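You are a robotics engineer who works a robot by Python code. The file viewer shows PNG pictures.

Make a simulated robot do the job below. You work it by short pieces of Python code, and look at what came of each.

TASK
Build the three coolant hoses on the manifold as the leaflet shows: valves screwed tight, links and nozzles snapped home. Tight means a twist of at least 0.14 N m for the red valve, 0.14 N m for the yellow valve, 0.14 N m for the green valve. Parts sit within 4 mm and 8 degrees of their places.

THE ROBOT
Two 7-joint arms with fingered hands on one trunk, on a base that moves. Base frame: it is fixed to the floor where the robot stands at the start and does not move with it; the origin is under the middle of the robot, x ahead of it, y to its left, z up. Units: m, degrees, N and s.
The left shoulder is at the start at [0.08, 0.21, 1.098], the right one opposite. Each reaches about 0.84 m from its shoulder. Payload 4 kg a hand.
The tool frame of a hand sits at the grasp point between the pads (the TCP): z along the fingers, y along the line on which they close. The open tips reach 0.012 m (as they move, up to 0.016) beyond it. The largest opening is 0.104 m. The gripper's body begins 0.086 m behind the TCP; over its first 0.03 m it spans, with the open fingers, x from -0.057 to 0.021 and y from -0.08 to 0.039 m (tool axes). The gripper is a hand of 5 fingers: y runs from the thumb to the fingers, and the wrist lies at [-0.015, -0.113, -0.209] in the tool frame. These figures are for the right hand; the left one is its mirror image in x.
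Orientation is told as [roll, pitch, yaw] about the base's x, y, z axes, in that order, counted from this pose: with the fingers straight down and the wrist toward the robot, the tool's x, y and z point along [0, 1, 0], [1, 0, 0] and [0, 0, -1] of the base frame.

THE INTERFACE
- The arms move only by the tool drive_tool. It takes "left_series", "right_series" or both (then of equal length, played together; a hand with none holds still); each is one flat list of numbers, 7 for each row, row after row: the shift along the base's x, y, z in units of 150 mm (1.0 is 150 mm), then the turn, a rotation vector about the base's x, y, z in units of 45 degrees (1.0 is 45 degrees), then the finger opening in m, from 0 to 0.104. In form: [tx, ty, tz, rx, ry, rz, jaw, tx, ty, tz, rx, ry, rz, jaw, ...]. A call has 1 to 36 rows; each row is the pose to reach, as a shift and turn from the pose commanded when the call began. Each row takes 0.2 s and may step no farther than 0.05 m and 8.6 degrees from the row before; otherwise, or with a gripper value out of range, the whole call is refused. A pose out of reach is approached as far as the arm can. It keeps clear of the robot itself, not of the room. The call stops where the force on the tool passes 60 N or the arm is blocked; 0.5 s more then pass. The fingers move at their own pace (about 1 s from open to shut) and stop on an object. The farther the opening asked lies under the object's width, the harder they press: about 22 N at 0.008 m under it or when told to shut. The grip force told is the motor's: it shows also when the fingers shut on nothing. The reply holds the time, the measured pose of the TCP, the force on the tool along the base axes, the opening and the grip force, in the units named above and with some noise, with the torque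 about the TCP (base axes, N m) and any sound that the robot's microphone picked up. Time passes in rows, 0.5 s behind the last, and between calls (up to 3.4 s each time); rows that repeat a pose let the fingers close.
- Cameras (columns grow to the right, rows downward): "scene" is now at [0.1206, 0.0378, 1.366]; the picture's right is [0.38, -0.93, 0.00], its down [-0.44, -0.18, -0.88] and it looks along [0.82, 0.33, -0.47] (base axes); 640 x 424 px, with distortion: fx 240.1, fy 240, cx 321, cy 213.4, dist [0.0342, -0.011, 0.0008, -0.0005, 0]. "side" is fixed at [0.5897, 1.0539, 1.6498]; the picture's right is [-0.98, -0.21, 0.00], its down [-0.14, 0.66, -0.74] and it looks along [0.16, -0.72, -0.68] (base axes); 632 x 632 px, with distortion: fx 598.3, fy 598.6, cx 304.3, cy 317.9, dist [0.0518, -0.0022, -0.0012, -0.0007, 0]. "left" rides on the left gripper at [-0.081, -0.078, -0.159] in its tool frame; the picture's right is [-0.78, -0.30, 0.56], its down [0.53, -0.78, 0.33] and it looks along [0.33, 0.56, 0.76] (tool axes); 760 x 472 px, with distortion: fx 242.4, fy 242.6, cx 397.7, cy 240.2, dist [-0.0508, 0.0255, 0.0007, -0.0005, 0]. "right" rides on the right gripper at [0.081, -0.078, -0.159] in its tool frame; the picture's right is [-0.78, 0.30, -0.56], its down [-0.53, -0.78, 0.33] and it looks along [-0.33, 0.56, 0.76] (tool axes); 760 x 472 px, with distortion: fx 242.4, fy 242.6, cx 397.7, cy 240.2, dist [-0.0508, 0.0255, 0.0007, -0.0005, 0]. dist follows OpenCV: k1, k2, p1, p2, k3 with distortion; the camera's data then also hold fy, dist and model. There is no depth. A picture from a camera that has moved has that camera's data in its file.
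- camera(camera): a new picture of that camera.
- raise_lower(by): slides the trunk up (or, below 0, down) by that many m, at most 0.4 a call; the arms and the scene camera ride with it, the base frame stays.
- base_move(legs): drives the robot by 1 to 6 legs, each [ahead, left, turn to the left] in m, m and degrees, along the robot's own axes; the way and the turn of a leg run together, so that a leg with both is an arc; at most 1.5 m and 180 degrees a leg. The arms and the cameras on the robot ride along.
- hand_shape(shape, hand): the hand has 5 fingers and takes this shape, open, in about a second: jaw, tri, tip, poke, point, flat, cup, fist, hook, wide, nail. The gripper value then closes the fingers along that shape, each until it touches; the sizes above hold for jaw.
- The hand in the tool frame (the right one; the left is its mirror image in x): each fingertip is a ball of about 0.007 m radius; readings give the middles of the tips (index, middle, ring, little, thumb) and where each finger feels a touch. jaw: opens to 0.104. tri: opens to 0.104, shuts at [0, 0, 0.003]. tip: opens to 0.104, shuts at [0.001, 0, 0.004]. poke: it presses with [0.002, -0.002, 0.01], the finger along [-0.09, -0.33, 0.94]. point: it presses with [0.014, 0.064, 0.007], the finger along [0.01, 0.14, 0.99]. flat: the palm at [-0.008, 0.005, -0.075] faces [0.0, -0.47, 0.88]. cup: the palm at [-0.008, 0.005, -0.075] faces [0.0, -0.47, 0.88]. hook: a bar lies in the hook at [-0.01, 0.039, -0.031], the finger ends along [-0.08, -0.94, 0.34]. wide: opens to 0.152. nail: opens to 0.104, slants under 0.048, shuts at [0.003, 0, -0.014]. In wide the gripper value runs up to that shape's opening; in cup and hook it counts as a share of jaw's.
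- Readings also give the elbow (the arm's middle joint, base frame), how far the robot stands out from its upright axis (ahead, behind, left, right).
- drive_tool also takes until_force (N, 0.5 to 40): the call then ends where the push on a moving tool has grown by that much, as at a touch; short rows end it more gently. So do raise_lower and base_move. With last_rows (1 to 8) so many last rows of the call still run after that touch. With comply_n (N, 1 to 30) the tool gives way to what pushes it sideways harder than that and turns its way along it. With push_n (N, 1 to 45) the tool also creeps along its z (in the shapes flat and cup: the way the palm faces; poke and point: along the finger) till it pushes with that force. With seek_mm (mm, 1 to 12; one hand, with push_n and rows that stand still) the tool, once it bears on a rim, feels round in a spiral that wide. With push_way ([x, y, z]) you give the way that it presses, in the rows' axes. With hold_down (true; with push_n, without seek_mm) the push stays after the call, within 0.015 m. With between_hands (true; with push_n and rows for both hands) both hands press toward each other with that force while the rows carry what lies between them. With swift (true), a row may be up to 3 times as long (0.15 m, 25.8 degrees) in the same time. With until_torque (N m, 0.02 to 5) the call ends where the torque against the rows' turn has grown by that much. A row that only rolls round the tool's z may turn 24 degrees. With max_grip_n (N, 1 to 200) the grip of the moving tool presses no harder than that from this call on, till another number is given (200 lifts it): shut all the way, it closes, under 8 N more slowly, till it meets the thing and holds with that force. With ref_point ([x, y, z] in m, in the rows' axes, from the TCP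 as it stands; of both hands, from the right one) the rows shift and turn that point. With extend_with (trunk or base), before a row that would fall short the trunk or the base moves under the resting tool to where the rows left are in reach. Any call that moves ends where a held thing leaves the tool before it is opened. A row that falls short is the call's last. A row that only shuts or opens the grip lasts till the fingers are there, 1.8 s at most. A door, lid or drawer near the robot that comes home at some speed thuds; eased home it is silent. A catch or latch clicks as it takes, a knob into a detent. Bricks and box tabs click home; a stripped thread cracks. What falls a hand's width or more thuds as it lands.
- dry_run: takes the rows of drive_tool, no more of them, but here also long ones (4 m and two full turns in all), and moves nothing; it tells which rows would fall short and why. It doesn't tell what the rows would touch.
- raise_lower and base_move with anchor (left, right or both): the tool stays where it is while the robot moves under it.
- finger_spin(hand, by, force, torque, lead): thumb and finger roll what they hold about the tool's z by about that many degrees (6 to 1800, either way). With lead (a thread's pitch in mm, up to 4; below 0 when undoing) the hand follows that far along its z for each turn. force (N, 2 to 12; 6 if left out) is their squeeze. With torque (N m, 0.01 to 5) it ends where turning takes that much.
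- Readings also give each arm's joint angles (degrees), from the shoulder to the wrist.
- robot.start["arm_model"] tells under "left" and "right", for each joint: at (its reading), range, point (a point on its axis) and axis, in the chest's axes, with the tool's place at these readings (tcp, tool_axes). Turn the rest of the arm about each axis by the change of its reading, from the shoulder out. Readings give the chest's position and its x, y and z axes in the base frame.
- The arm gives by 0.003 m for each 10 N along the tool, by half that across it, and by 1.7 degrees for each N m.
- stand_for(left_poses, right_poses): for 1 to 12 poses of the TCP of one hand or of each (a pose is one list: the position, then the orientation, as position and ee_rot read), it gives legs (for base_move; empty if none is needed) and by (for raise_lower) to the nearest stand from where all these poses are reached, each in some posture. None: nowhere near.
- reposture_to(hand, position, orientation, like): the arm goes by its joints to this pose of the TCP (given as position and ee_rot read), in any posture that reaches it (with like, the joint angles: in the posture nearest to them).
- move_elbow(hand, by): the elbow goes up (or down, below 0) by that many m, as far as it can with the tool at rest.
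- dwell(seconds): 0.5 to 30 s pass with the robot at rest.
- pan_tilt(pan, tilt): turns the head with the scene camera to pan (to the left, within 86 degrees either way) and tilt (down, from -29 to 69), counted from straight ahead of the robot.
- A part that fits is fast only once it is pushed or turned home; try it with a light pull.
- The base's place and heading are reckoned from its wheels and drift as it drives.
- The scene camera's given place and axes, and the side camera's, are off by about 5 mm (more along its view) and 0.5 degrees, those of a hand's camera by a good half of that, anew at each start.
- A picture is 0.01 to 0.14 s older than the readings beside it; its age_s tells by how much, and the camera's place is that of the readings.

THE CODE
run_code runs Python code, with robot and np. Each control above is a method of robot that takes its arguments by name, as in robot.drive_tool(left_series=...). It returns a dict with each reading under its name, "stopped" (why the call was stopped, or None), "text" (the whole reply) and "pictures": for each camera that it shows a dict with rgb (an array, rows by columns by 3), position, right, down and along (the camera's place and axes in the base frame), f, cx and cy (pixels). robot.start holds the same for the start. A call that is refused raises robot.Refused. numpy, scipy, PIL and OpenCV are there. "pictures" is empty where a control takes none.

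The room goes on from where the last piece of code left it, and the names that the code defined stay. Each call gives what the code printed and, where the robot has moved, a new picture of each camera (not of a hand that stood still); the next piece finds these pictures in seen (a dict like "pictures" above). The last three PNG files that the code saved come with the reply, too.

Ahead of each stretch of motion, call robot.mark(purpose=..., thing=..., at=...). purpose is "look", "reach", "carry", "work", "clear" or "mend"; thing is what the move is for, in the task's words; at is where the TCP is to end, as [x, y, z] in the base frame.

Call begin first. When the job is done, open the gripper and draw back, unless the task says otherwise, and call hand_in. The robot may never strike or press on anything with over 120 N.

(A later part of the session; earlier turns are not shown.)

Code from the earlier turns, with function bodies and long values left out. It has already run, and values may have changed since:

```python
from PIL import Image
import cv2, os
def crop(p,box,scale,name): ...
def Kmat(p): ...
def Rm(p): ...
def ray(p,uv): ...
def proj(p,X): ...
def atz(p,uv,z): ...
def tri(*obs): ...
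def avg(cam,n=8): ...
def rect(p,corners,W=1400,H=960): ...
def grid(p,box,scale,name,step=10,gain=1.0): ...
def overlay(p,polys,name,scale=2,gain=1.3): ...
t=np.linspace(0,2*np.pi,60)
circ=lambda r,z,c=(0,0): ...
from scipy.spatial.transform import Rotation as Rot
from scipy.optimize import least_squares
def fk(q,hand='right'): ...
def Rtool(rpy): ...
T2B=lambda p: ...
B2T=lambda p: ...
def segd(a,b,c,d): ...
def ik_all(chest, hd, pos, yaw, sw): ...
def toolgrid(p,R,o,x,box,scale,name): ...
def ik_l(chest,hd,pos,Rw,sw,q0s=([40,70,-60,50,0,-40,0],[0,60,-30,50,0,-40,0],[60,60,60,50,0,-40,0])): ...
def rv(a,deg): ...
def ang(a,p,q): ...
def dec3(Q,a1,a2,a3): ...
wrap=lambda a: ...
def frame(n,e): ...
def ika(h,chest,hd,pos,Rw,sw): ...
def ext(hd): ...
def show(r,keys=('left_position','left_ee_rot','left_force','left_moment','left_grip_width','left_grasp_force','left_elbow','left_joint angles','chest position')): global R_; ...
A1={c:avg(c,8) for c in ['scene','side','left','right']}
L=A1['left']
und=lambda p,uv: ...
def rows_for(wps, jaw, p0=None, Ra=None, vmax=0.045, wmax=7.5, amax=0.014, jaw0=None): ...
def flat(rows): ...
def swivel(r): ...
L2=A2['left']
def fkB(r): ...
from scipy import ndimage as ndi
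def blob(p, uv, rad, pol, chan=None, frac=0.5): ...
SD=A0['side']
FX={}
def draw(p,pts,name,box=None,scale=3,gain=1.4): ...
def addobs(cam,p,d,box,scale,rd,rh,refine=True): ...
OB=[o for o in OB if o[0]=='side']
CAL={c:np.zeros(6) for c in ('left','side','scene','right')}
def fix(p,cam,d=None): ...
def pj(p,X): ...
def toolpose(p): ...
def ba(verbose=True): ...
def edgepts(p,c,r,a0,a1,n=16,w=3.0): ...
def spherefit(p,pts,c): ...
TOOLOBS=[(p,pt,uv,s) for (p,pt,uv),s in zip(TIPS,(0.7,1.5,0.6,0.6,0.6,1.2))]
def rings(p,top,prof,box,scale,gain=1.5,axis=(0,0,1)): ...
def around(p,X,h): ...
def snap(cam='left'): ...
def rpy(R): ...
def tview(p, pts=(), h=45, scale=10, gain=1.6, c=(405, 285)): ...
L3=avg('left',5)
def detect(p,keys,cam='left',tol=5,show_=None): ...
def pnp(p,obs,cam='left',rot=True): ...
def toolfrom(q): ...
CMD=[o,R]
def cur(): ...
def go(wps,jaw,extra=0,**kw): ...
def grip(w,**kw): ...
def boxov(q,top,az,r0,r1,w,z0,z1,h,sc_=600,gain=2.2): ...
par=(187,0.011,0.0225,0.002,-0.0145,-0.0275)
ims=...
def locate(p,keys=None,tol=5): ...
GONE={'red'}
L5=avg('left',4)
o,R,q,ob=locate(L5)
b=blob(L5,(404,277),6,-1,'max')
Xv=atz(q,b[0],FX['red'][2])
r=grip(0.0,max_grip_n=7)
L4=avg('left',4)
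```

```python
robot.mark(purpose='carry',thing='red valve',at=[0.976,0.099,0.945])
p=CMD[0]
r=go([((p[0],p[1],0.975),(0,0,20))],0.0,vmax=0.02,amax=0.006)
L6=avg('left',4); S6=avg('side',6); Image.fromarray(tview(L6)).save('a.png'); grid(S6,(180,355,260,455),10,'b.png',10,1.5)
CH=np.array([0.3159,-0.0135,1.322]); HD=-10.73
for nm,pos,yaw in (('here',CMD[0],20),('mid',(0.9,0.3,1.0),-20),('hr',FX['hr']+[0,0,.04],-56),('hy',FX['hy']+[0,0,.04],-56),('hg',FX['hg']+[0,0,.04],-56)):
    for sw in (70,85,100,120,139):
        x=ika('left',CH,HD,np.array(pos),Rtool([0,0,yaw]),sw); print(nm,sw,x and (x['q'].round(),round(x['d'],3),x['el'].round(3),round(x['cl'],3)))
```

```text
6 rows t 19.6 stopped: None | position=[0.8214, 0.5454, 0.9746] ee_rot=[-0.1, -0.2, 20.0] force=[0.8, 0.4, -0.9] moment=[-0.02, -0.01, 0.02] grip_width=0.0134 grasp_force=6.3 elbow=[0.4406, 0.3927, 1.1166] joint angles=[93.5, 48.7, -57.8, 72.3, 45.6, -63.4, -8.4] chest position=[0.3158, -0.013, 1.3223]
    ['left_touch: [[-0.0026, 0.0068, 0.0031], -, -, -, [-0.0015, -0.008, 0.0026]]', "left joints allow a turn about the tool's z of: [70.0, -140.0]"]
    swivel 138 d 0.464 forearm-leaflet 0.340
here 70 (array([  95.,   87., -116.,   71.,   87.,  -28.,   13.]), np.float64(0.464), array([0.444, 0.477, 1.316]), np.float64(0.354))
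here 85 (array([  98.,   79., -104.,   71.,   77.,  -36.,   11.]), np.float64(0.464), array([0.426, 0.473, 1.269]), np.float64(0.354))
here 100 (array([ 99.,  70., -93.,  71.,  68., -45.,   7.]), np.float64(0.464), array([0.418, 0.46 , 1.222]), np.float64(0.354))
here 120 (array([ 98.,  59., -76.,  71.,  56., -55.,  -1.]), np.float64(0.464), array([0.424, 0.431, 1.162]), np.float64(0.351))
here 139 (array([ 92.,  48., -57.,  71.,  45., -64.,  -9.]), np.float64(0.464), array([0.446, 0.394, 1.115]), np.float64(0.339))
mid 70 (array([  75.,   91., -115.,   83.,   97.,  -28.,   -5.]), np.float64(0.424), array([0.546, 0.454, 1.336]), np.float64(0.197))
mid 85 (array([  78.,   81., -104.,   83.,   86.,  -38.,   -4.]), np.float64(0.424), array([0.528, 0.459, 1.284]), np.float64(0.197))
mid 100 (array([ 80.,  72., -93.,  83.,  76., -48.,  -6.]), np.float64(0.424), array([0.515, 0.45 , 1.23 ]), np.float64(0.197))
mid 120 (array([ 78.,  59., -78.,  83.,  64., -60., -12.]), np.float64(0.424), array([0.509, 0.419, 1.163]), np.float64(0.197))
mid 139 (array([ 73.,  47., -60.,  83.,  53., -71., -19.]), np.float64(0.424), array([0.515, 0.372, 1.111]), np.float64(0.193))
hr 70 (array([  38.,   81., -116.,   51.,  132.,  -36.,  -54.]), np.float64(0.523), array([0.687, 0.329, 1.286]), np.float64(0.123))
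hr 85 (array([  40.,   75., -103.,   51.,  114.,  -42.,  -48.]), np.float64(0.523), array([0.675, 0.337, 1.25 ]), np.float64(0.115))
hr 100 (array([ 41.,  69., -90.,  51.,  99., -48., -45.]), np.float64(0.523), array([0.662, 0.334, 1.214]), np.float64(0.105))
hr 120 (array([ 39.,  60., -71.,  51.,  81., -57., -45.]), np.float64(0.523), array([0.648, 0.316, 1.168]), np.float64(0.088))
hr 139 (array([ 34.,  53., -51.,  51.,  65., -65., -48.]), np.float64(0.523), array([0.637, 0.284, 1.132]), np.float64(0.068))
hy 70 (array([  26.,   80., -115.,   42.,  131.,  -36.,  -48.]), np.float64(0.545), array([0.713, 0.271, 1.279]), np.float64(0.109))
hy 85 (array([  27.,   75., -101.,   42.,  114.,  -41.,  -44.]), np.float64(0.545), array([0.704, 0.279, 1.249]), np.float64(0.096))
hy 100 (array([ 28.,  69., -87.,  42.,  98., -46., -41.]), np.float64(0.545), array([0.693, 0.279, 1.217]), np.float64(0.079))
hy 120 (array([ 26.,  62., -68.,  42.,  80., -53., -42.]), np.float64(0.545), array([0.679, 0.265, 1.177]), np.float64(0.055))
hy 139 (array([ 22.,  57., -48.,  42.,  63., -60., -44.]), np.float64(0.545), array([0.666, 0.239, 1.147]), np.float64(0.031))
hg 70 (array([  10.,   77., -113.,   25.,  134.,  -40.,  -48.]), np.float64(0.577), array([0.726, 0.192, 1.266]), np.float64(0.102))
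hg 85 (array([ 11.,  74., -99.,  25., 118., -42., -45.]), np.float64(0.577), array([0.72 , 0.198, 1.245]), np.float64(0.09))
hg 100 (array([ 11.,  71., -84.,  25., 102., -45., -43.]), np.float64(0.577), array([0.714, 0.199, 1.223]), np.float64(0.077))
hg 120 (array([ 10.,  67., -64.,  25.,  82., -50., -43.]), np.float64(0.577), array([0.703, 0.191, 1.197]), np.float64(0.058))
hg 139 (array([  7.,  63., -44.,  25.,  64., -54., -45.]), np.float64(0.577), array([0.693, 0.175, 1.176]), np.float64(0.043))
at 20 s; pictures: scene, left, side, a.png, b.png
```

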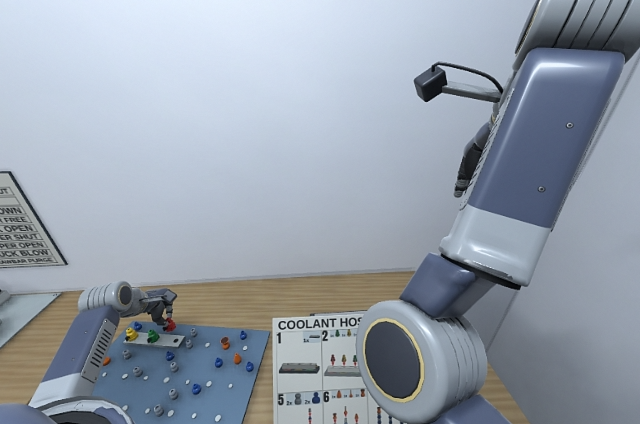

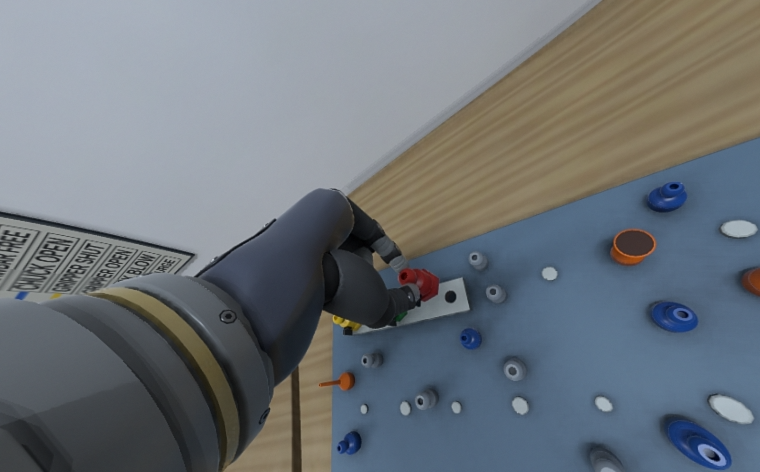

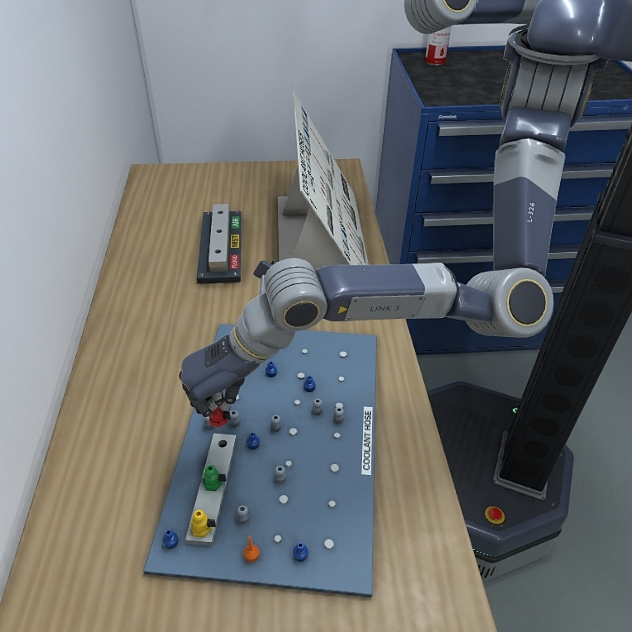

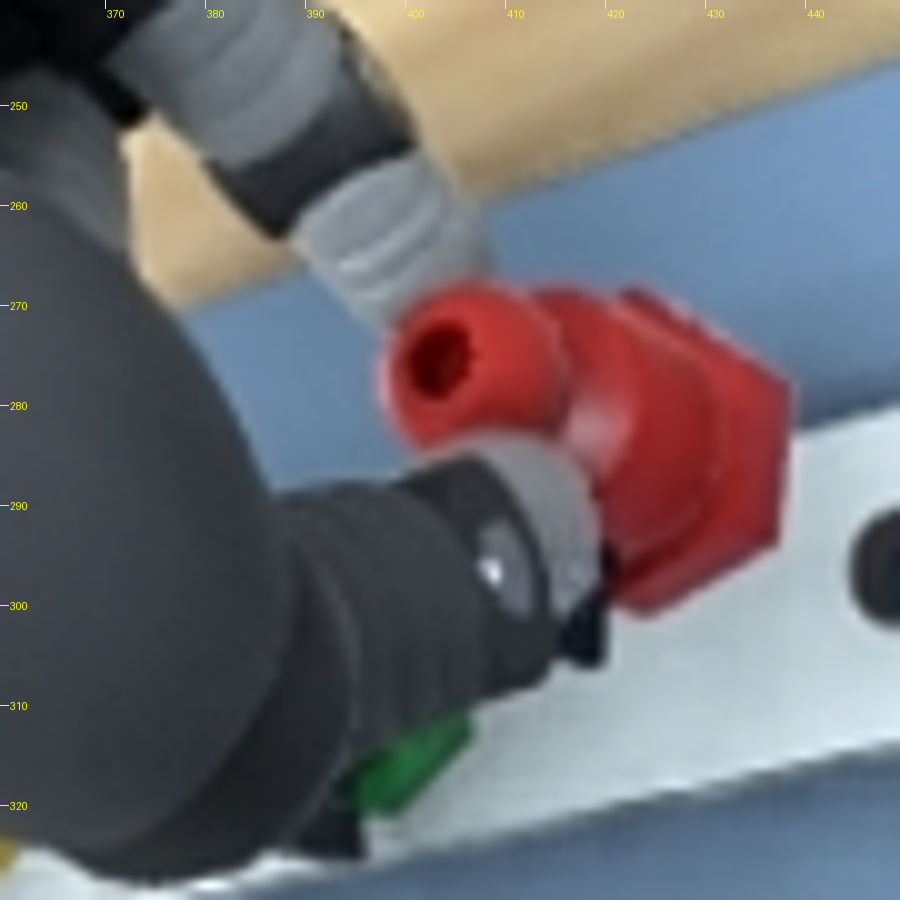

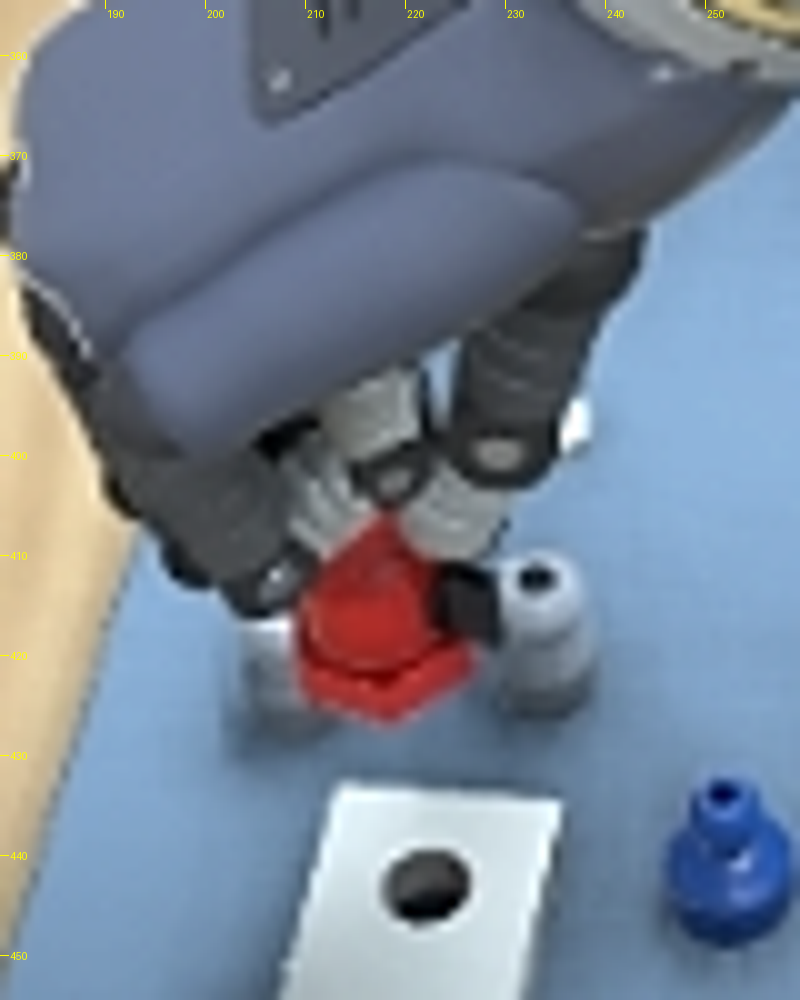

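```python
o,R,q,ob=locate(L6)
for k,v in ob.items(): OB.append(('left',L6,k,v))
r=robot.move_elbow(hand='left',by=0.18); show(r); print(swivel(r))
H=FX['hr']
r=go([((0.90,0.33,1.02),(0,0,-18)),((H[0],H[1],0.99),(0,0,-56))],0.0)
```

```text
located by 15 bad ['b4'] tool [0.8224 0.5445 0.9757] [-0.06 -0.19 20.06] minus CMD mm [0.5 0.3 0.7] rms 0.09
t 21.4 stopped: None | position=[0.8223, 0.5448, 0.9747] ee_rot=[-0.2, -0.1, 20.0] force=[-0.7, 0.3, 0.2] moment=[-0.01, 0.01, -0.02] grip_width=0.0134 grasp_force=7.0 elbow=[0.4283, 0.4743, 1.2964] joint angles=[97.2, 83.6, -110.6, 72.3, 82.2, -31.6, 12.3] chest position=[0.3159, -0.0127, 1.3221]
    ['left_touch: [[-0.0018, 0.0063, 0.0032], -, -, -, [-0.0008, -0.0081, 0.0033]]']
swivel 77 d 0.464 forearm-leaflet 0.355
14 rows t 24.6 stopped: None | position=[0.9753, 0.0994, 0.9906] ee_rot=[-0.3, -0.2, -56.3] force=[0.2, 0.4, 0.1] moment=[0.0, 0.0, 0.02] grip_width=0.0119 grasp_force=6.8 elbow=[0.6657, 0.3509, 1.2504] joint angles=[43.7, 76.6, -93.9, 58.0, 104.2, -48.8, -40.7] chest position=[0.3169, -0.0139, 1.3191]
    ['left_touch: [[-0.0019, 0.0071, 0.0042], -, -, -, [-0.0016, -0.0078, 0.0029]]', "left joints allow a turn about the tool's z of: [40.0, -20.0]"]
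    swivel 93 d 0.509 forearm-leaflet 0.135
at 25 s; pictures: scene, left, side
```

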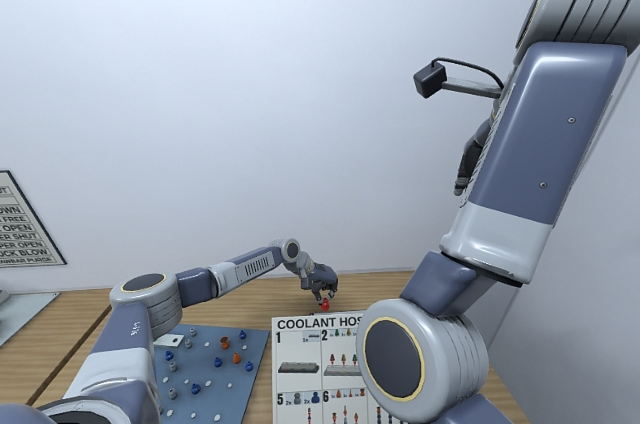

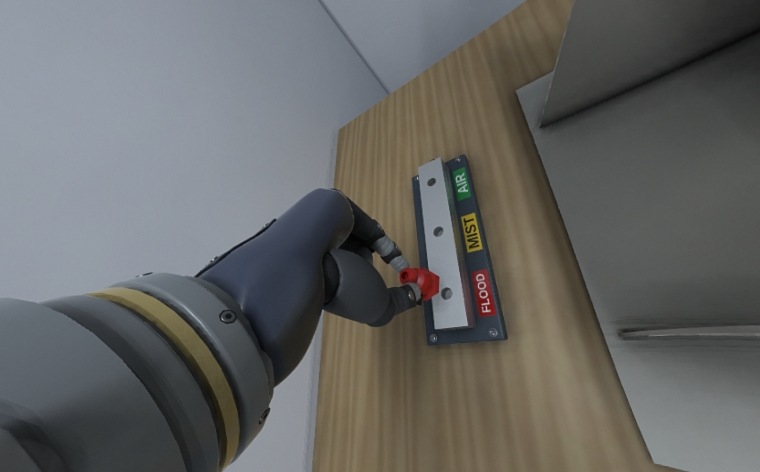

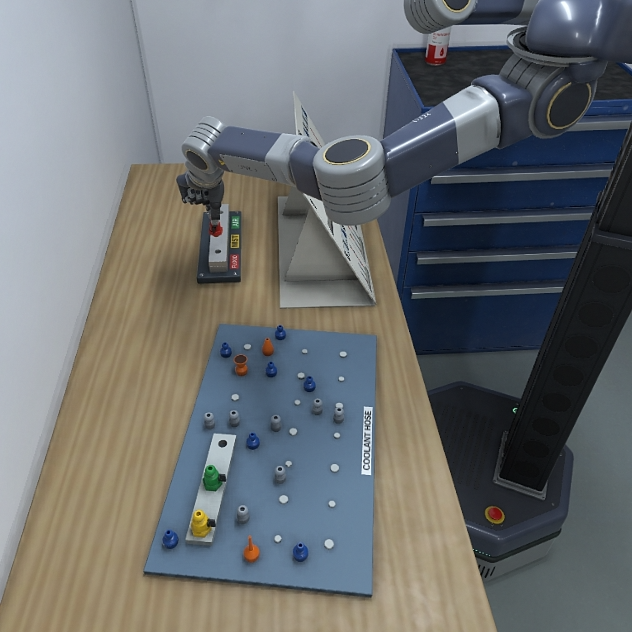

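```python
L7=avg('left',6); S7=avg('side',8); C7=avg('scene',8)
grid(L7,(390,145,520,355),6,'a.png',10,1.5)
grid(S7,(190,195,250,275),14,'b.png',10,1.3)
grid(C7,(300,275,350,325),18,'c.png',10,1.3)
print({k:pj(fix(L7,'left'),FX[k])[0] for k in ('hr','hy','hg')}); print(toolpose(L7)[0],CMD[0])
```

```text
{'hr': array([444.9611, 295.0254]), 'hy': array([436.8732, 232.8529]), 'hg': array([430.321 , 181.7305])}
[0.9761 0.0985 0.989 ] [0.976  0.0992 0.99  ]
at 25 s; pictures: a.png, b.png, c.png
```

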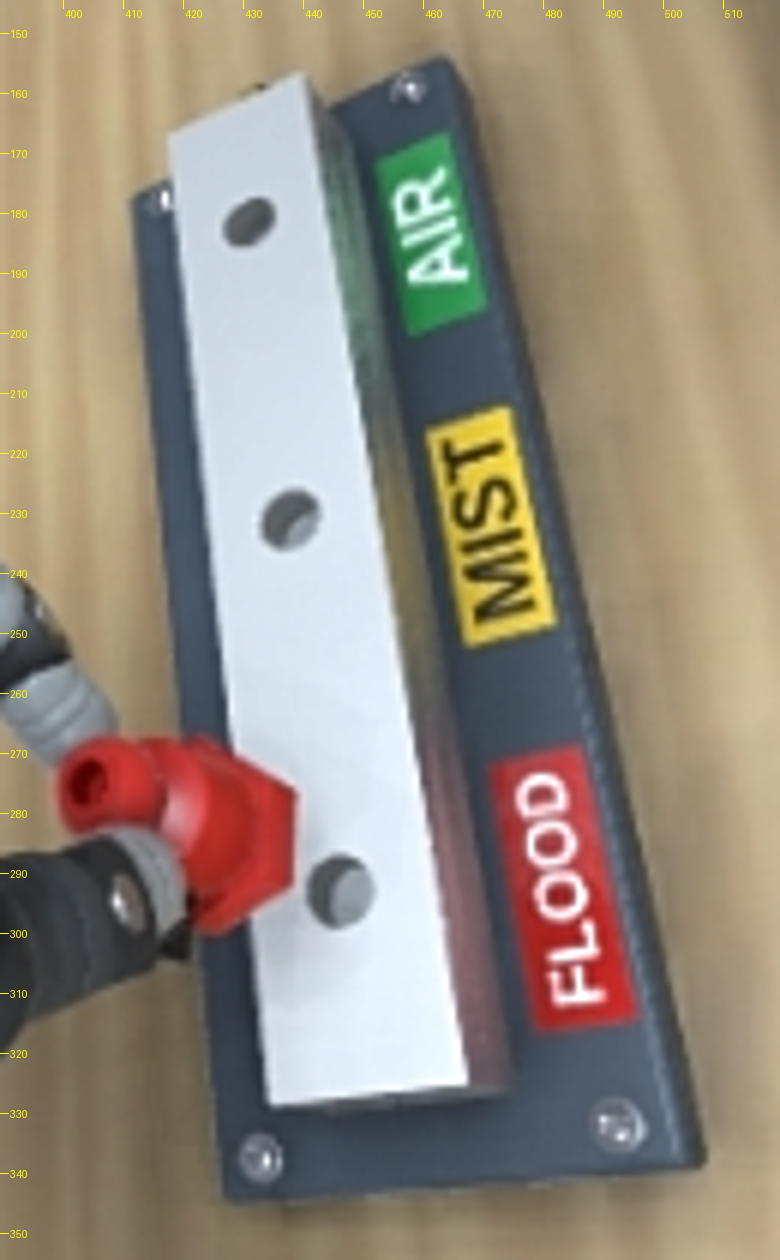

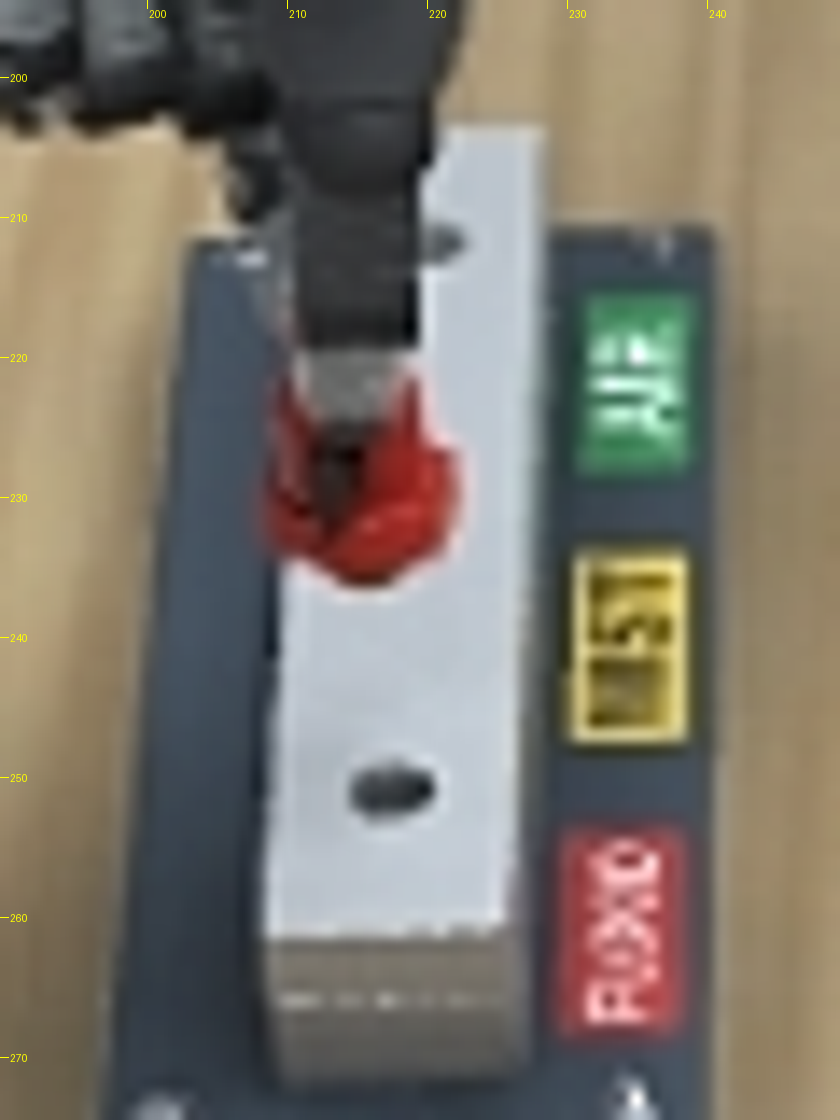

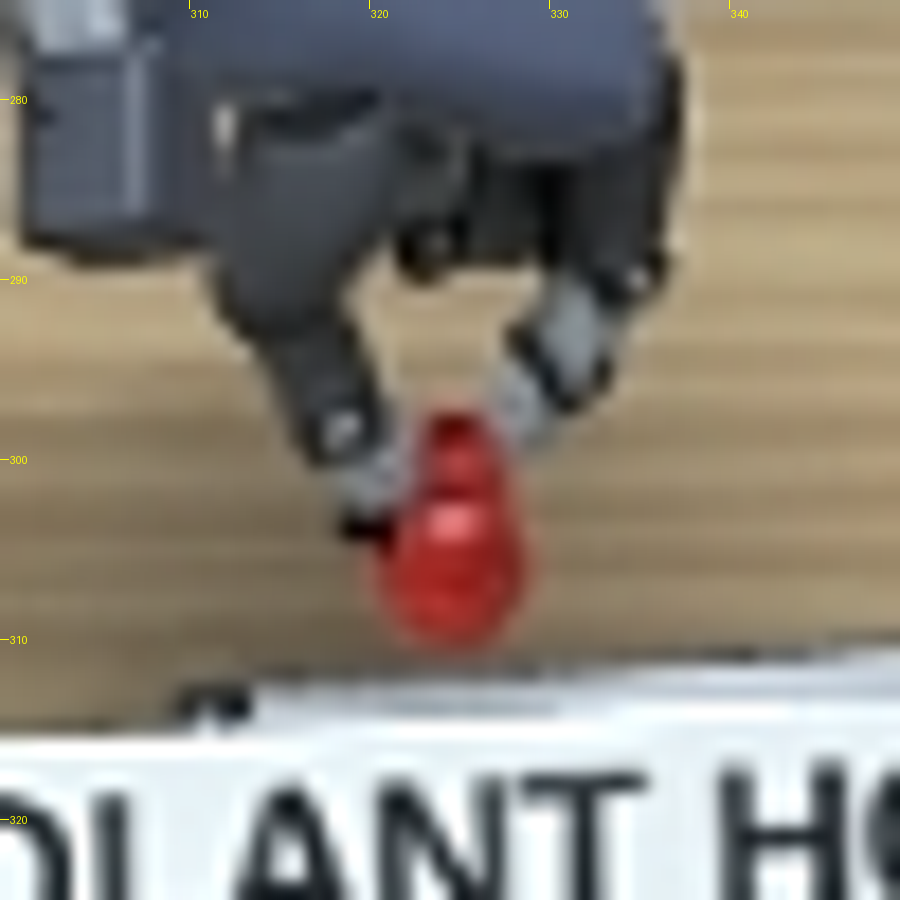

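```python
def undn(p,uv): return cv2.undistortPointsIter(np.array(uv,float).reshape(-1,1,2),Kmat(p),np.array(p['dist'],float),None,None,(3,50,1e-9)).reshape(-1,2)
def dist_(p,n):
    x,y=n[:,0],n[:,1];k1,k2,p1,p2,k3=p['dist'];r2=x*x+y*y;f=1+k1*r2+k2*r2*r2
    return np.c_[(x*f+2*p1*x*y+p2*(r2+2*x*x))*p['f']+p['cx'],(y*f+p1*(r2+2*y*y)+2*p2*x*y)*p['fy']+p['cy']]
def quad(p,C,kind,w=2.5):
    # refine the four corners of a label from its edges
    a=p.get('f32',p['rgb']).astype('f4'); a=a**1.0
    g={'R':a[...,0]-.5*(a[...,1]+a[...,2])*0.6,'Y':a[...,0]+a[...,1]-a[...,2],'G':a[...,1]-.3*(a[...,0]+a[...,2]),'T':a.mean(2)}[kind]
    C=np.array(C,float)
    for it in range(3):
        lines=[]; c=C.mean(0); worst=0
        for i in range(4):
            A,B=C[i],C[(i+1)%4]; d=(B-A)/np.linalg.norm(B-A); n=np.array([d[1],-d[0]]); n=n if n@(A-c)>0 else -n
            s=np.linspace(.12,.88,14)[:,None,None]; ww=w if it==0 else 1.3; rs=np.linspace(-ww,ww,41)[None,:,None]; Q=A+(B-A)*s+n*rs
            v=cv2.remap(g,Q[...,0].astype('f4'),Q[...,1].astype('f4'),cv2.INTER_CUBIC); gr=-np.gradient(ndi.gaussian_filter1d(v,3,axis=1,mode='nearest'),axis=1)
            j=gr.argmax(1); E=Q[np.arange(14),j]; N=undn(p,E); l=cv2.fitLine((N*p['f']).astype('f4'),cv2.DIST_HUBER,0.2,0.001,0.001).ravel()
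            lines.append(np.cross([l[2]/p['f'],l[3]/p['f'],1],[l[0],l[1],0])); worst=max(worst,np.median(np.abs((N*p['f']-l[2:])@[l[1],-l[0]])))
        X=np.array([np.cross(lines[i-1],lines[i]) for i in range(4)]); C=dist_(p,X[:,:2]/X[:,2:])
    return C,worst
u6=lambda pts:np.array([390,145])+(np.array(pts)+.5)/6-.5
Q7=dict(R=u6([(488,764),(583,744),(638,1020),(537,1034)]),Y=u6([(425,429),(511,405),(556,626),(465,649)]),G=u6([(376,160),(446,131),(488,308),(410,338)]),T=u6([(167,135),(304,70),(468,1083),(268,1106)]))
q7=fix(L7,'left'); MAN={}
for kind,C in Q7.items():
    C,wv=quad(L7,C,kind); print(kind,wv)
    for i in range(4):
        k='%s%d'%(kind,i); FX[k]=atz(q7,C[i],0.904 if kind=='T' else 0.876); OB.append(('left',L7,k,C[i]))
def ellipse_c(p,q,X,r):
    pts=[]; uv=pj(q,X+r*np.c_[np.cos(t),np.sin(t),0*t]); c=uv.mean(0); g=p['f32'].mean(2).astype('f4')
    for it in range(3):
        pts=[]
        for u in uv[::2]:
            n=(u-uv.mean(0))/np.linalg.norm(u-uv.mean(0)); Q=u-uv.mean(0)+c+n*np.linspace(-2.2,2.2,45)[:,None]
            v=cv2.remap(g,Q[None,:,0].astype('f4'),Q[None,:,1].astype('f4'),cv2.INTER_CUBIC)[0]; pts.append(Q[np.gradient(ndi.gaussian_filter1d(v,3,mode='nearest')).argmax()])
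        e=cv2.fitEllipse(np.array(pts,'f4')); c=np.array(e[0])
    W=np.array([atz(q,u,X[2]) for u in pts]); return c,np.linalg.norm(W-W.mean(0),axis=1).mean()
for k,c in dict(hr=(340,891),hy=(290,520),hg=(249,222)).items():
    c,rr=ellipse_c(L7,q7,atz(q7,u6(c),0.904),0.006); OB.append(('left',L7,k,c)); print(k,c,rr)
for cam,p in (('left',L),('side',SD)):
    q=fix(p,cam)
    for kind in 'RYGT':
        ks=['%s%d'%(kind,i) for i in range(4)]; C0=pj(q,np.array([FX[k] for k in ks])); C,wv=quad(p,C0,kind); print(cam,kind,round(wv,2),(C-C0).round(1).tolist())
```

```text
R 0.24954232651884775
Y 0.14005781784372245
G 0.23055124766471957
T 0.17689824320675862
hr [446.2534 293.1301] 0.006479521217307787
hy [437.9908 231.2158] 0.006469322323142945
hg [431.0931 181.6398] 0.0062605962388105054
left R 0.49 [[0.7, 1.4], [-0.5, 0.1], [0.0, 0.7], [-0.5, -0.5]]
left Y 0.1 [[-0.9, -0.3], [-0.4, 0.4], [-0.6, 0.7], [-1.0, 0.4]]
left G 0.25 [[0.0, 0.0], [-0.9, 0.6], [-1.6, 0.1], [-0.2, 0.2]]
left T 0.1 [[-0.5, -0.0], [-0.6, 0.1], [-0.8, 0.4], [-1.2, 0.3]]
side R 0.18 [[-0.4, 0.1], [-0.5, 0.7], [-0.5, -0.1], [-1.0, -0.4]]
side Y 0.06 [[-0.7, -0.1], [-0.4, 0.3], [-0.4, 0.6], [-0.3, 0.4]]
side G 0.3 [[0.1, -0.2], [-0.5, 0.3], [-1.0, 0.3], [-0.3, 0.2]]
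side T 0.09 [[-0.2, 0.1], [-0.2, 0.0], [-0.3, 0.7], [-1.1, 0.6]]
at 25 s; pictures: none, as the robot has not moved
```

```python
for cam,p in (('left',L),('side',SD)):
    q=fix(p,cam)
    for kind in 'YT':
        ks=['%s%d'%(kind,i) for i in range(4)]; C,wv=quad(p,pj(q,np.array([FX[k] for k in ks])),kind)
        for k,c in zip(ks,C): OB.append((cam,p,k,c))
ob4=detect(L4,[k for k in FX if k not in GONE and k[0] in 'dbg' and k!='b4'])
for k,v in ob4.items(): OB.append(('left',L4,k,v))
top4=blob(L4,(403.5,276),6,-1,'max')[0]; top6=blob(L6,(403.3,275.5),6,-1,'max')[0]; top7=blob(L7,(404,275),6,-1,'max')[0]; print(top4,top6,top7)
TOUCH=[(L4,top4,'red',(-0.0017,-0.0005))]
SIDEOBS=[(L2,(-0.0003,-0.0276,0.003),(230.9,393.0),0.7)]
CMDS={id(L2):None,id(L3):None}
VOFF={}
def posed(p,cam,C=None,off=None):
    q=fix(p,cam,C); off=VOFF.get(id(p)) if off is None else off
    if off is None: return q
    o,_=toolpose(p); dR=Rot.from_rotvec(off[3:]).as_matrix(); q['position']=o+off[:3]+dR@(q['position']-o)
    q['right'],q['down'],q['along']=np.array([q['right'],q['down'],q['along']])@dR.T; return q
def toolof(p,off=None):
    off=VOFF.get(id(p),np.zeros(6)) if off is None else off; o,R=toolpose(p); return o+off[:3],Rot.from_rotvec(off[3:]).as_matrix()@R
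def ba(verbose=True):
    keys=sorted({o[2] for o in OB}); cams=list(CAL); views={}
    for o in OB: views.setdefault(id(o[1]),[o[0],o[1],[],[]]); views[id(o[1])][2].append(keys.index(o[2])); views[id(o[1])][3].append(o[3])
    lv=[i for i,v in views.items() if v[0] in('left','right')]; n0=24+6*len(lv)
    grp=[[i for i,k in enumerate(keys) if t_(k)] for t_ in (lambda k:k[0]=='d',lambda k:k[0]=='b' and k[1].isdigit(),lambda k:k[0]=='g' and k[1].isdigit(),lambda k:k in('red','green','yellow'),lambda k:k in('hr','hy','hg') or k[0]=='T',lambda k:k[0] in 'RYG')]
    sig=dict(left=[.003,.003,.005]+[.005]*3,right=[.004]*3+[.006]*3,scene=[.007]*3+[.01]*3,side=[.012]*3+[.015]*3)
    def res(x):
        X=x[n0:].reshape(-1,3); out=[]; C={c:x[6*i:6*i+6] for i,c in enumerate(cams)}; O={v:x[24+6*i:30+6*i] for i,v in enumerate(lv)}
        for i,(c,p,ii,uv) in views.items(): out.append((pj(posed(p,c,C[c],O.get(i)),X[ii])-np.array(uv)).ravel()/0.2)
        for p,pt,uv,s in TOOLOBS:
            o,R=toolpose(p); out.append((pj(fix(p,'left',C['left']),o+R@pt)[0]-uv)/s)
        for p,uv,k,xy in TOUCH:
            q=posed(p,'left',C['left'],O[id(p)]); o,R=toolof(p,O[id(p)]); out.append(((R.T@(atz(q,uv,X[keys.index(k),2])-o))[:2]-xy)/0.0005)
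        for p,pt,uv,s in SIDEOBS:
            o,R=toolof(p,O[id(p)]); out.append((pj(fix(SD,'side',C['side']),o+R@np.array(pt))[0]-uv)/s)
        for c in cams: out.append(C[c]/sig[c])
        for v in lv: out.append(O[v]/([.0009]*3+[.002]*3))
        for g in grp: out.append((X[g,2]-X[g,2].mean())/0.0003)
        return np.concatenate(out)
    x0=np.r_[np.concatenate([CAL[c] for c in cams]),np.concatenate([VOFF.get(v,np.zeros(6)) for v in lv]),np.concatenate([FX[k] for k in keys])]
    s=least_squares(res,x0,loss='soft_l1',f_scale=2,x_scale=0.001,max_nfev=25)
    for i,c in enumerate(cams): CAL[c]=s.x[6*i:6*i+6]
    for i,v in enumerate(lv): VOFF[v]=s.x[24+6*i:30+6*i]
    for i,k in enumerate(keys): FX[k]=s.x[n0+3*i:n0+3+3*i]
    sd_=np.sqrt(np.diag(np.linalg.inv(s.jac.T@s.jac)))
    if verbose:
        for i,c in enumerate(cams): print(c,(CAL[c][:3]*1000).round(1),np.degrees(CAL[c][3:]).round(2),'+-',(sd_[6*i:6*i+3]*1000).round(1))
        for i,(c,p,ii,uv) in views.items():
            e=np.linalg.norm(pj(posed(p,c),np.array([FX[keys[j]] for j in ii]))-np.array(uv),axis=1); print(c,len(ii),'rms %.2f max %.2f %s'%(np.sqrt((e**2).mean()),e.max(),keys[ii[e.argmax()]]),(VOFF[i][:3]*1000).round(1) if i in VOFF else '',np.degrees(VOFF[i][3:]).round(2) if i in VOFF else '')
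        for k in keys:
            if k in ('hr','hy','hg','red','green','yellow','d0','b1','g1','Y0'): print(k,FX[k],(sd_[n0+3*keys.index(k):n0+3+3*keys.index(k)]*1000).round(1))
import time; t0=time.time(); ba(); print(time.time()-t0)
for p,pt,uv,s in TOOLOBS:
    o,R=toolpose(p); print((uv-pj(fix(p,'left'),o+R@pt)[0]).round(2),end=' ')
o,R=toolof(L4); print('top in tool',R.T@(atz(posed(L4,'left'),top4,FX['red'][2])-o),'tool L4',o,'tool L7',toolof(L7)[0],rpy(toolof(L7)[1]))
```

```text
[403.5193 276.2875] [403.2317 275.6953] [403.4673 274.8543]
left [-1.5  3.8 -5.4] [ 0.44 -0.03 -0.01] +- [0.5 0.5 0.7]
side [ 6.4  2.  -6.8] [-0.02 -0.16  0.45] +- [2.2 1.7 2.1]
scene [ 0.1 -1.3 -1.4] [0.02 0.34 0.26] +- [2.3 3.1 2.4]
right [-4.2 -1.3  9.1] [-0.39  0.02  0.32] +- [3.6 3.3 4.4]
side 43 rms 0.10 max 0.28 Y0  
left 19 rms 0.10 max 0.21 yellow [-0.8  0.3 -0. ] [ 0.01 -0.02 -0.  ]
left 24 rms 0.18 max 0.37 Y0 [-0.3 -1.  -0.4] [-0.03  0.09 -0.04]
scene 22 rms 0.14 max 0.27 g1  
right 3 rms 0.61 max 0.88 hg [ 0.2  0.  -0.3] [-0.02 -0.01  0.04]
left 14 rms 0.11 max 0.22 d13 [ 1.2 -0.1  0.5] [-0.02 -0.07  0.01]
left 15 rms 0.11 max 0.23 d6 [-0.2  0.2 -0.6] [0.01 0.11 0.07]
left 19 rms 0.12 max 0.27 Y0 [-0.3  0.2  0.9] [ 0.03  0.   -0.13]
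left 14 rms 0.08 max 0.13 g6 [ 0.4  0.1 -0.1] [ 0.05 -0.06  0.02]
Y0 [ 0.9807 -0.006   0.877 ] [1.1 0.9 1.2]
b1 [0.8787 0.3473 0.896 ] [0.6 0.6 0.9]
d0 [0.8451 0.3235 0.8732] [0.6 0.6 0.9]
g1 [0.8542 0.5062 0.8961] [0.6 0.5 0.9]
green [0.8121 0.6123 0.9192] [0.7 0.7 0.8]
hg [ 1.0168 -0.048   0.9045] [1.2 1.  1.1]
hr [0.9741 0.0976 0.9049] [0.9 0.7 1. ]
hy [0.9952 0.0254 0.9051] [1.  0.9 1.1]
red [0.82   0.5427 0.9193] [0.6 0.6 0.8]
yellow [0.8036 0.6822 0.919 ] [0.7 0.8 0.8]
10.133128643035889
[0.82 0.5 ] [-0.61  0.57] [ 0.27 -1.08] [-0.13 -0.55] [ 0.31 -0.1 ] [-2.09  2.26] top in tool [-0.0016 -0.0002 -0.0006] tool L4 [0.8218 0.5445 0.9187] tool L7 [0.9758 0.0987 0.9899] [ -0.1245  -0.2408 -56.3578]
at 25 s; pictures: none, as the robot has not moved
```

```python
def sample(g,Q): return cv2.remap(g,Q[...,0].astype('f4'),Q[...,1].astype('f4'),cv2.INTER_CUBIC)
def tiltR(tx,ty):
    # rotation that leans the z axis towards +x by tx and +y by ty (rad)
    return Rot.from_rotvec([-ty,tx,0]).as_matrix()
def chroma(p,kind):
    a=p.get('f32',p['rgb']).astype('f4')
    return {'red':a[...,0]-.5*(a[...,1]+a[...,2]),'yellow':.5*(a[...,0]+a[...,1])-a[...,2],'green':a[...,1]-.5*(a[...,0]+a[...,2]),'blue':a[...,2]-a[...,0],'orange':a[...,0]-a[...,2],'grey':-a.mean(2)}[kind]
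def hexfit(p,q,top,kind,az,Hv=None,Rh=None,tilt=True,name=None):
    g=chroma(p,kind); lum=p['f32'].mean(2).astype('f4')
    x=np.array([0,0,az,Hv or 0.035,Rh or 0.0138],float); free=([0,1] if tilt else [])+[2]+([] if Hv else [3])+([] if Rh else [4])
    def corners(x):
        a=np.radians(x[2]+60*np.arange(7)); return top+(tiltR(x[0],x[1])@np.c_[x[4]*np.cos(a),x[4]*np.sin(a),-x[3]+0*a].T).T
    for w in (3,2,1.3,1.0):
        C=corners(x); uv=pj(q,C); c=uv[:6].mean(0); E=[]
        for i in range(6):
            mid=(C[i]+C[i+1])/2; n3=mid-C[:6].mean(0); v=q['position']-mid
            if n3@v/np.linalg.norm(n3)/np.linalg.norm(v)<0.03: continue
            A,B=uv[i],uv[i+1]; d=(B-A)/np.linalg.norm(B-A); n=np.array([d[1],-d[0]]); n=n if n@(A-c)>0 else -n
            Q=A+(B-A)*np.linspace(.15,.85,9)[:,None,None]+n*np.linspace(-w,w,41)[None,:,None]
            v=sample(p['f32'].astype('f4'),Q); gr=np.linalg.norm(np.gradient(ndi.gaussian_filter1d(v,3,axis=1,mode='nearest'),axis=1),axis=2)
            E+=[(i,Q[j,gr[j].argmax()]) for j in range(9)]
        def res(y):
            z=x.copy(); z[free]=y; uv=pj(q,corners(z)); return [np.cross((uv[i+1]-uv[i])/np.linalg.norm(uv[i+1]-uv[i]),e-uv[i]) for i,e in E]
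        s=least_squares(res,x[free],loss='cauchy',f_scale=.25,x_scale=np.array([.01,.01,1,.001,.001])[free]); x[free]=s.x
    box=around(q,top-[0,0,.018],30); im=np.array(grid(q,box,10,None,10,1.5))
    cv2.polylines(im,[np.round((pj(q,corners(x))-box[:2]+.5)*10-.5).astype(np.int32)],False,(0,255,0),1)
    for i,e in E: cv2.circle(im,tuple(int(v) for v in (e-box[:2]+.5)*10),2,(255,255,0),-1)
    return x,np.median(np.abs(s.fun)),im
import warnings; warnings.filterwarnings('ignore')
q3=posed(L3,'left'); x3,e3,im3=hexfit(L3,q3,FX['red'],'red',6,tilt=False); print(x3,e3)
q2=posed(L2,'left'); x2,e2,im2=hexfit(L2,q2,FX['red'],'red',6,tilt=False); print(x2,e2)
q7=posed(L7,'left'); o7,R7=toolof(L7); top=atz(q7,top7,o7[2]+0.0006); print('top in tool',R7.T@(top-o7))
x7,e7,im7=hexfit(L7,q7,top,'red',6-20-76,Hv=x3[3],Rh=x3[4]); print(np.degrees(x7[:2]),x7[2:],e7)
Image.fromarray(np.hstack([im3,im7])).save('a.png')
ax=tiltR(*x7[:2])[:,2]; stub=top-ax*(x3[3]+0.007); print('stub',stub,'minus port',stub-FX['hr'])
qs=fix(S7,'side'); 
Image.fromarray(rings(qs,top,[(-x3[3],x3[4]),(-x3[3]-0.008,0.006)],around(qs,top-[0,0,.03],18),25,1.2,ax)).save('b.png')
```

```text
[0.     0.     6.5565 0.0384 0.0143] 0.05261198207726858
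[0.     0.     7.1065 0.0417 0.013 ] 0.055734769292692166
top in tool [-0.002   0.0009 -0.0006]
[ 1.9493 -0.9071] [-82.3708   0.0384   0.0143] 0.11224204751856087
stub [0.9731 0.0976 0.9451] minus port [-0.0009 -0.      0.0401]
at 25 s; pictures: a.png, b.png
```

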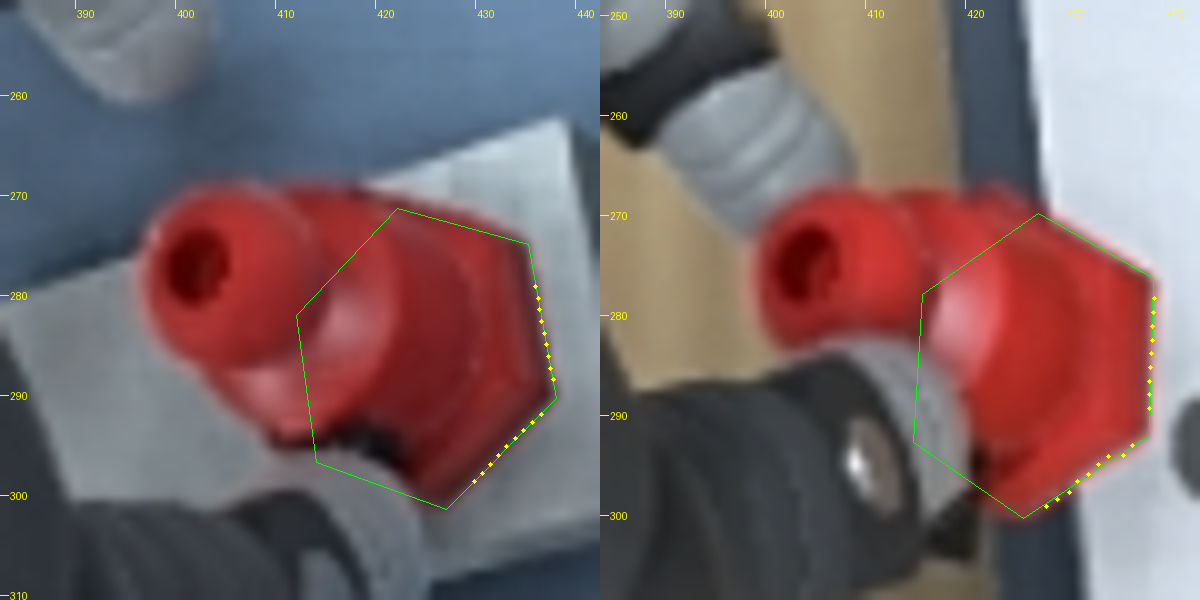

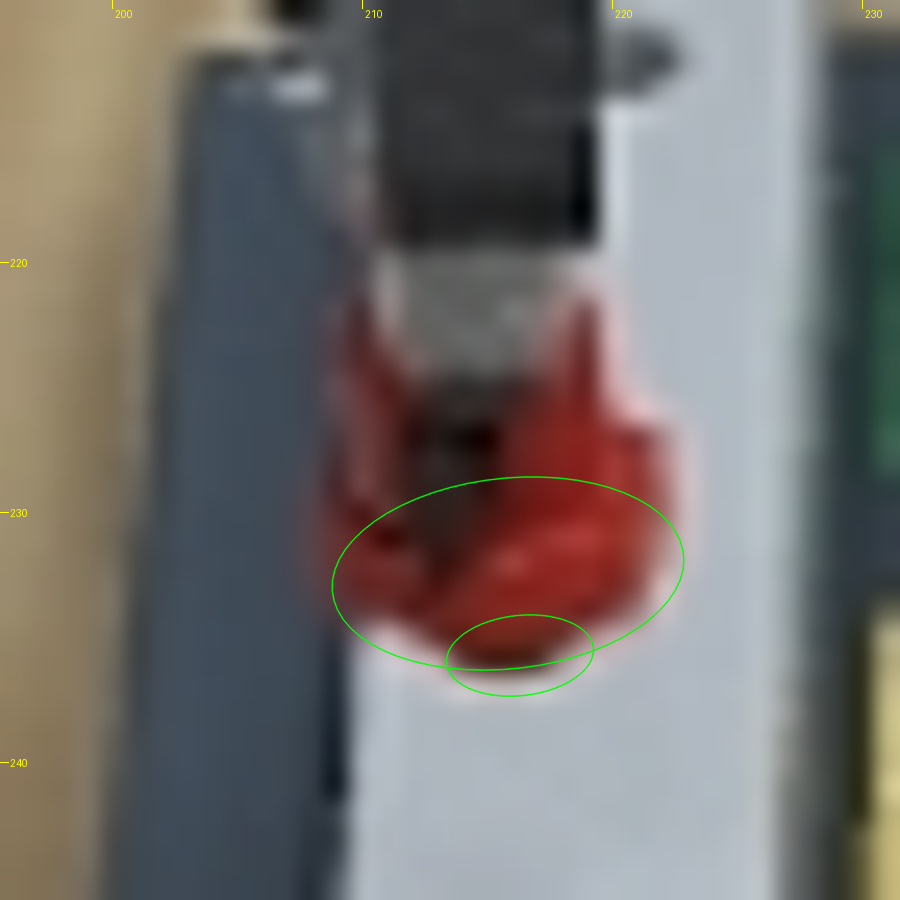

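```python
CMD[0]=o7.copy(); p=o7+[0.0003,0,0]
robot.mark(purpose='carry',thing='red valve',at=[p[0],p[1],0.947])
r=go([((p[0],p[1],0.955),(0,0,-56))],0.0,vmax=0.02,amax=0.008)
r=go([((p[0],p[1],0.941),(0,0,-56))],0.0,vmax=0.002,amax=0.002,until_force=2.5)
L8=avg('left',4); S8=avg('side',6)
def mlocate(p,kinds='RYG',pr=True):
    q=fix(p,'left'); ob={}
    for kind in kinds:
        ks=['%s%d'%(kind,i) for i in range(4)]; C0=pj(q,np.array([FX[k] for k in ks])); C,wv=quad(p,C0,kind,3.5)
        if wv<0.35 and np.abs(C-C0).max()<6: ob.update(zip(ks,C))
    X=np.array([FX[k] for k in ob]); U=np.array(list(ob.values()))
    s=least_squares(lambda x:np.r_[(pj(posed(p,'left',None,x),X)-U).ravel()/.2,x/([.001]*3+[.002]*3)],np.zeros(6),loss='soft_l1',x_scale=.001)
    VOFF[id(p)]=s.x; KEEP.append(p); o,R=toolof(p)
    if pr: print('manifold fix by',len(ob),'tool',o,rpy(R).round(2),'minus CMD mm',((o-CMD[0])*1000).round(1),'rms %.2f'%np.sqrt(np.mean((s.fun[:-6]*.2)**2)))
    return o,R,posed(p,'left'),ob
KEEP=[]
o,R,q,ob=mlocate(L8)
Image.fromarray(np.hstack([tview(L8,[FX['hr']],scale=8),np.array(grid(S8,(198,222,238,262),18,None,10,1.2))])).save('a.png')
```

```text
4 rows t 25.8 stopped: None | position=[0.9755, 0.0996, 0.9538] ee_rot=[0.0, 0.1, -56.2] force=[0.3, 0.4, -0.7] moment=[-0.02, 0.01, 0.0] grip_width=0.0125 grasp_force=6.6 elbow=[0.6657, 0.3422, 1.2304] joint angles=[42.3, 72.4, -93.8, 54.5, 102.7, -47.0, -43.7] chest position=[0.3168, -0.0137, 1.3191]
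    ['left_touch: [[-0.0016, 0.0077, 0.003], -, -, -, [-0.0004, -0.008, 0.0029]]', "left joints allow a turn about the tool's z of: [40.0, -20.0]"]
    swivel 94 d 0.518 forearm-leaflet 0.114
8 rows t 27.8 stopped: stopped in row 7 (left hand): the force on the tool changed by as much as was asked; the commanded pose now lies on the row's line, as far along as the tool got | position=[0.9761, 0.0994, 0.9476] ee_rot=[0.0, 0.2, -56.2] force=[-1.4, 0.2, 1.5] moment=[0.0, 0.04, 0.01] grip_width=0.0121 grasp_force=4.0 elbow=[0.6666, 0.3382, 1.2266] joint angles=[41.5, 71.5, -94.1, 52.7, 103.4, -46.2, -45.2] chest position=[0.3172, -0.0147, 1.3227]
    ['left_touch: [[-0.0018, 0.0051, 0.0051], -, -, -, [-0.0014, -0.0088, 0.004]]', "left joints allow a turn about the tool's z of: [40.0, -20.0]", "stopped in row 7 (left hand): the force on the tool changed by as much as was asked; the commanded pose now lies on the row's line, as far along as the tool got"]
    swivel 95 d 0.522 forearm-leaflet 0.110
    CMD reset to the reading
manifold fix by 12 tool [0.9773 0.0987 0.9468] [ -0.08   0.2  -56.3 ] minus CMD mm [ 1.2 -0.7 -0.8] rms 0.24
at 28 s; pictures: scene, left, side, a.png
```

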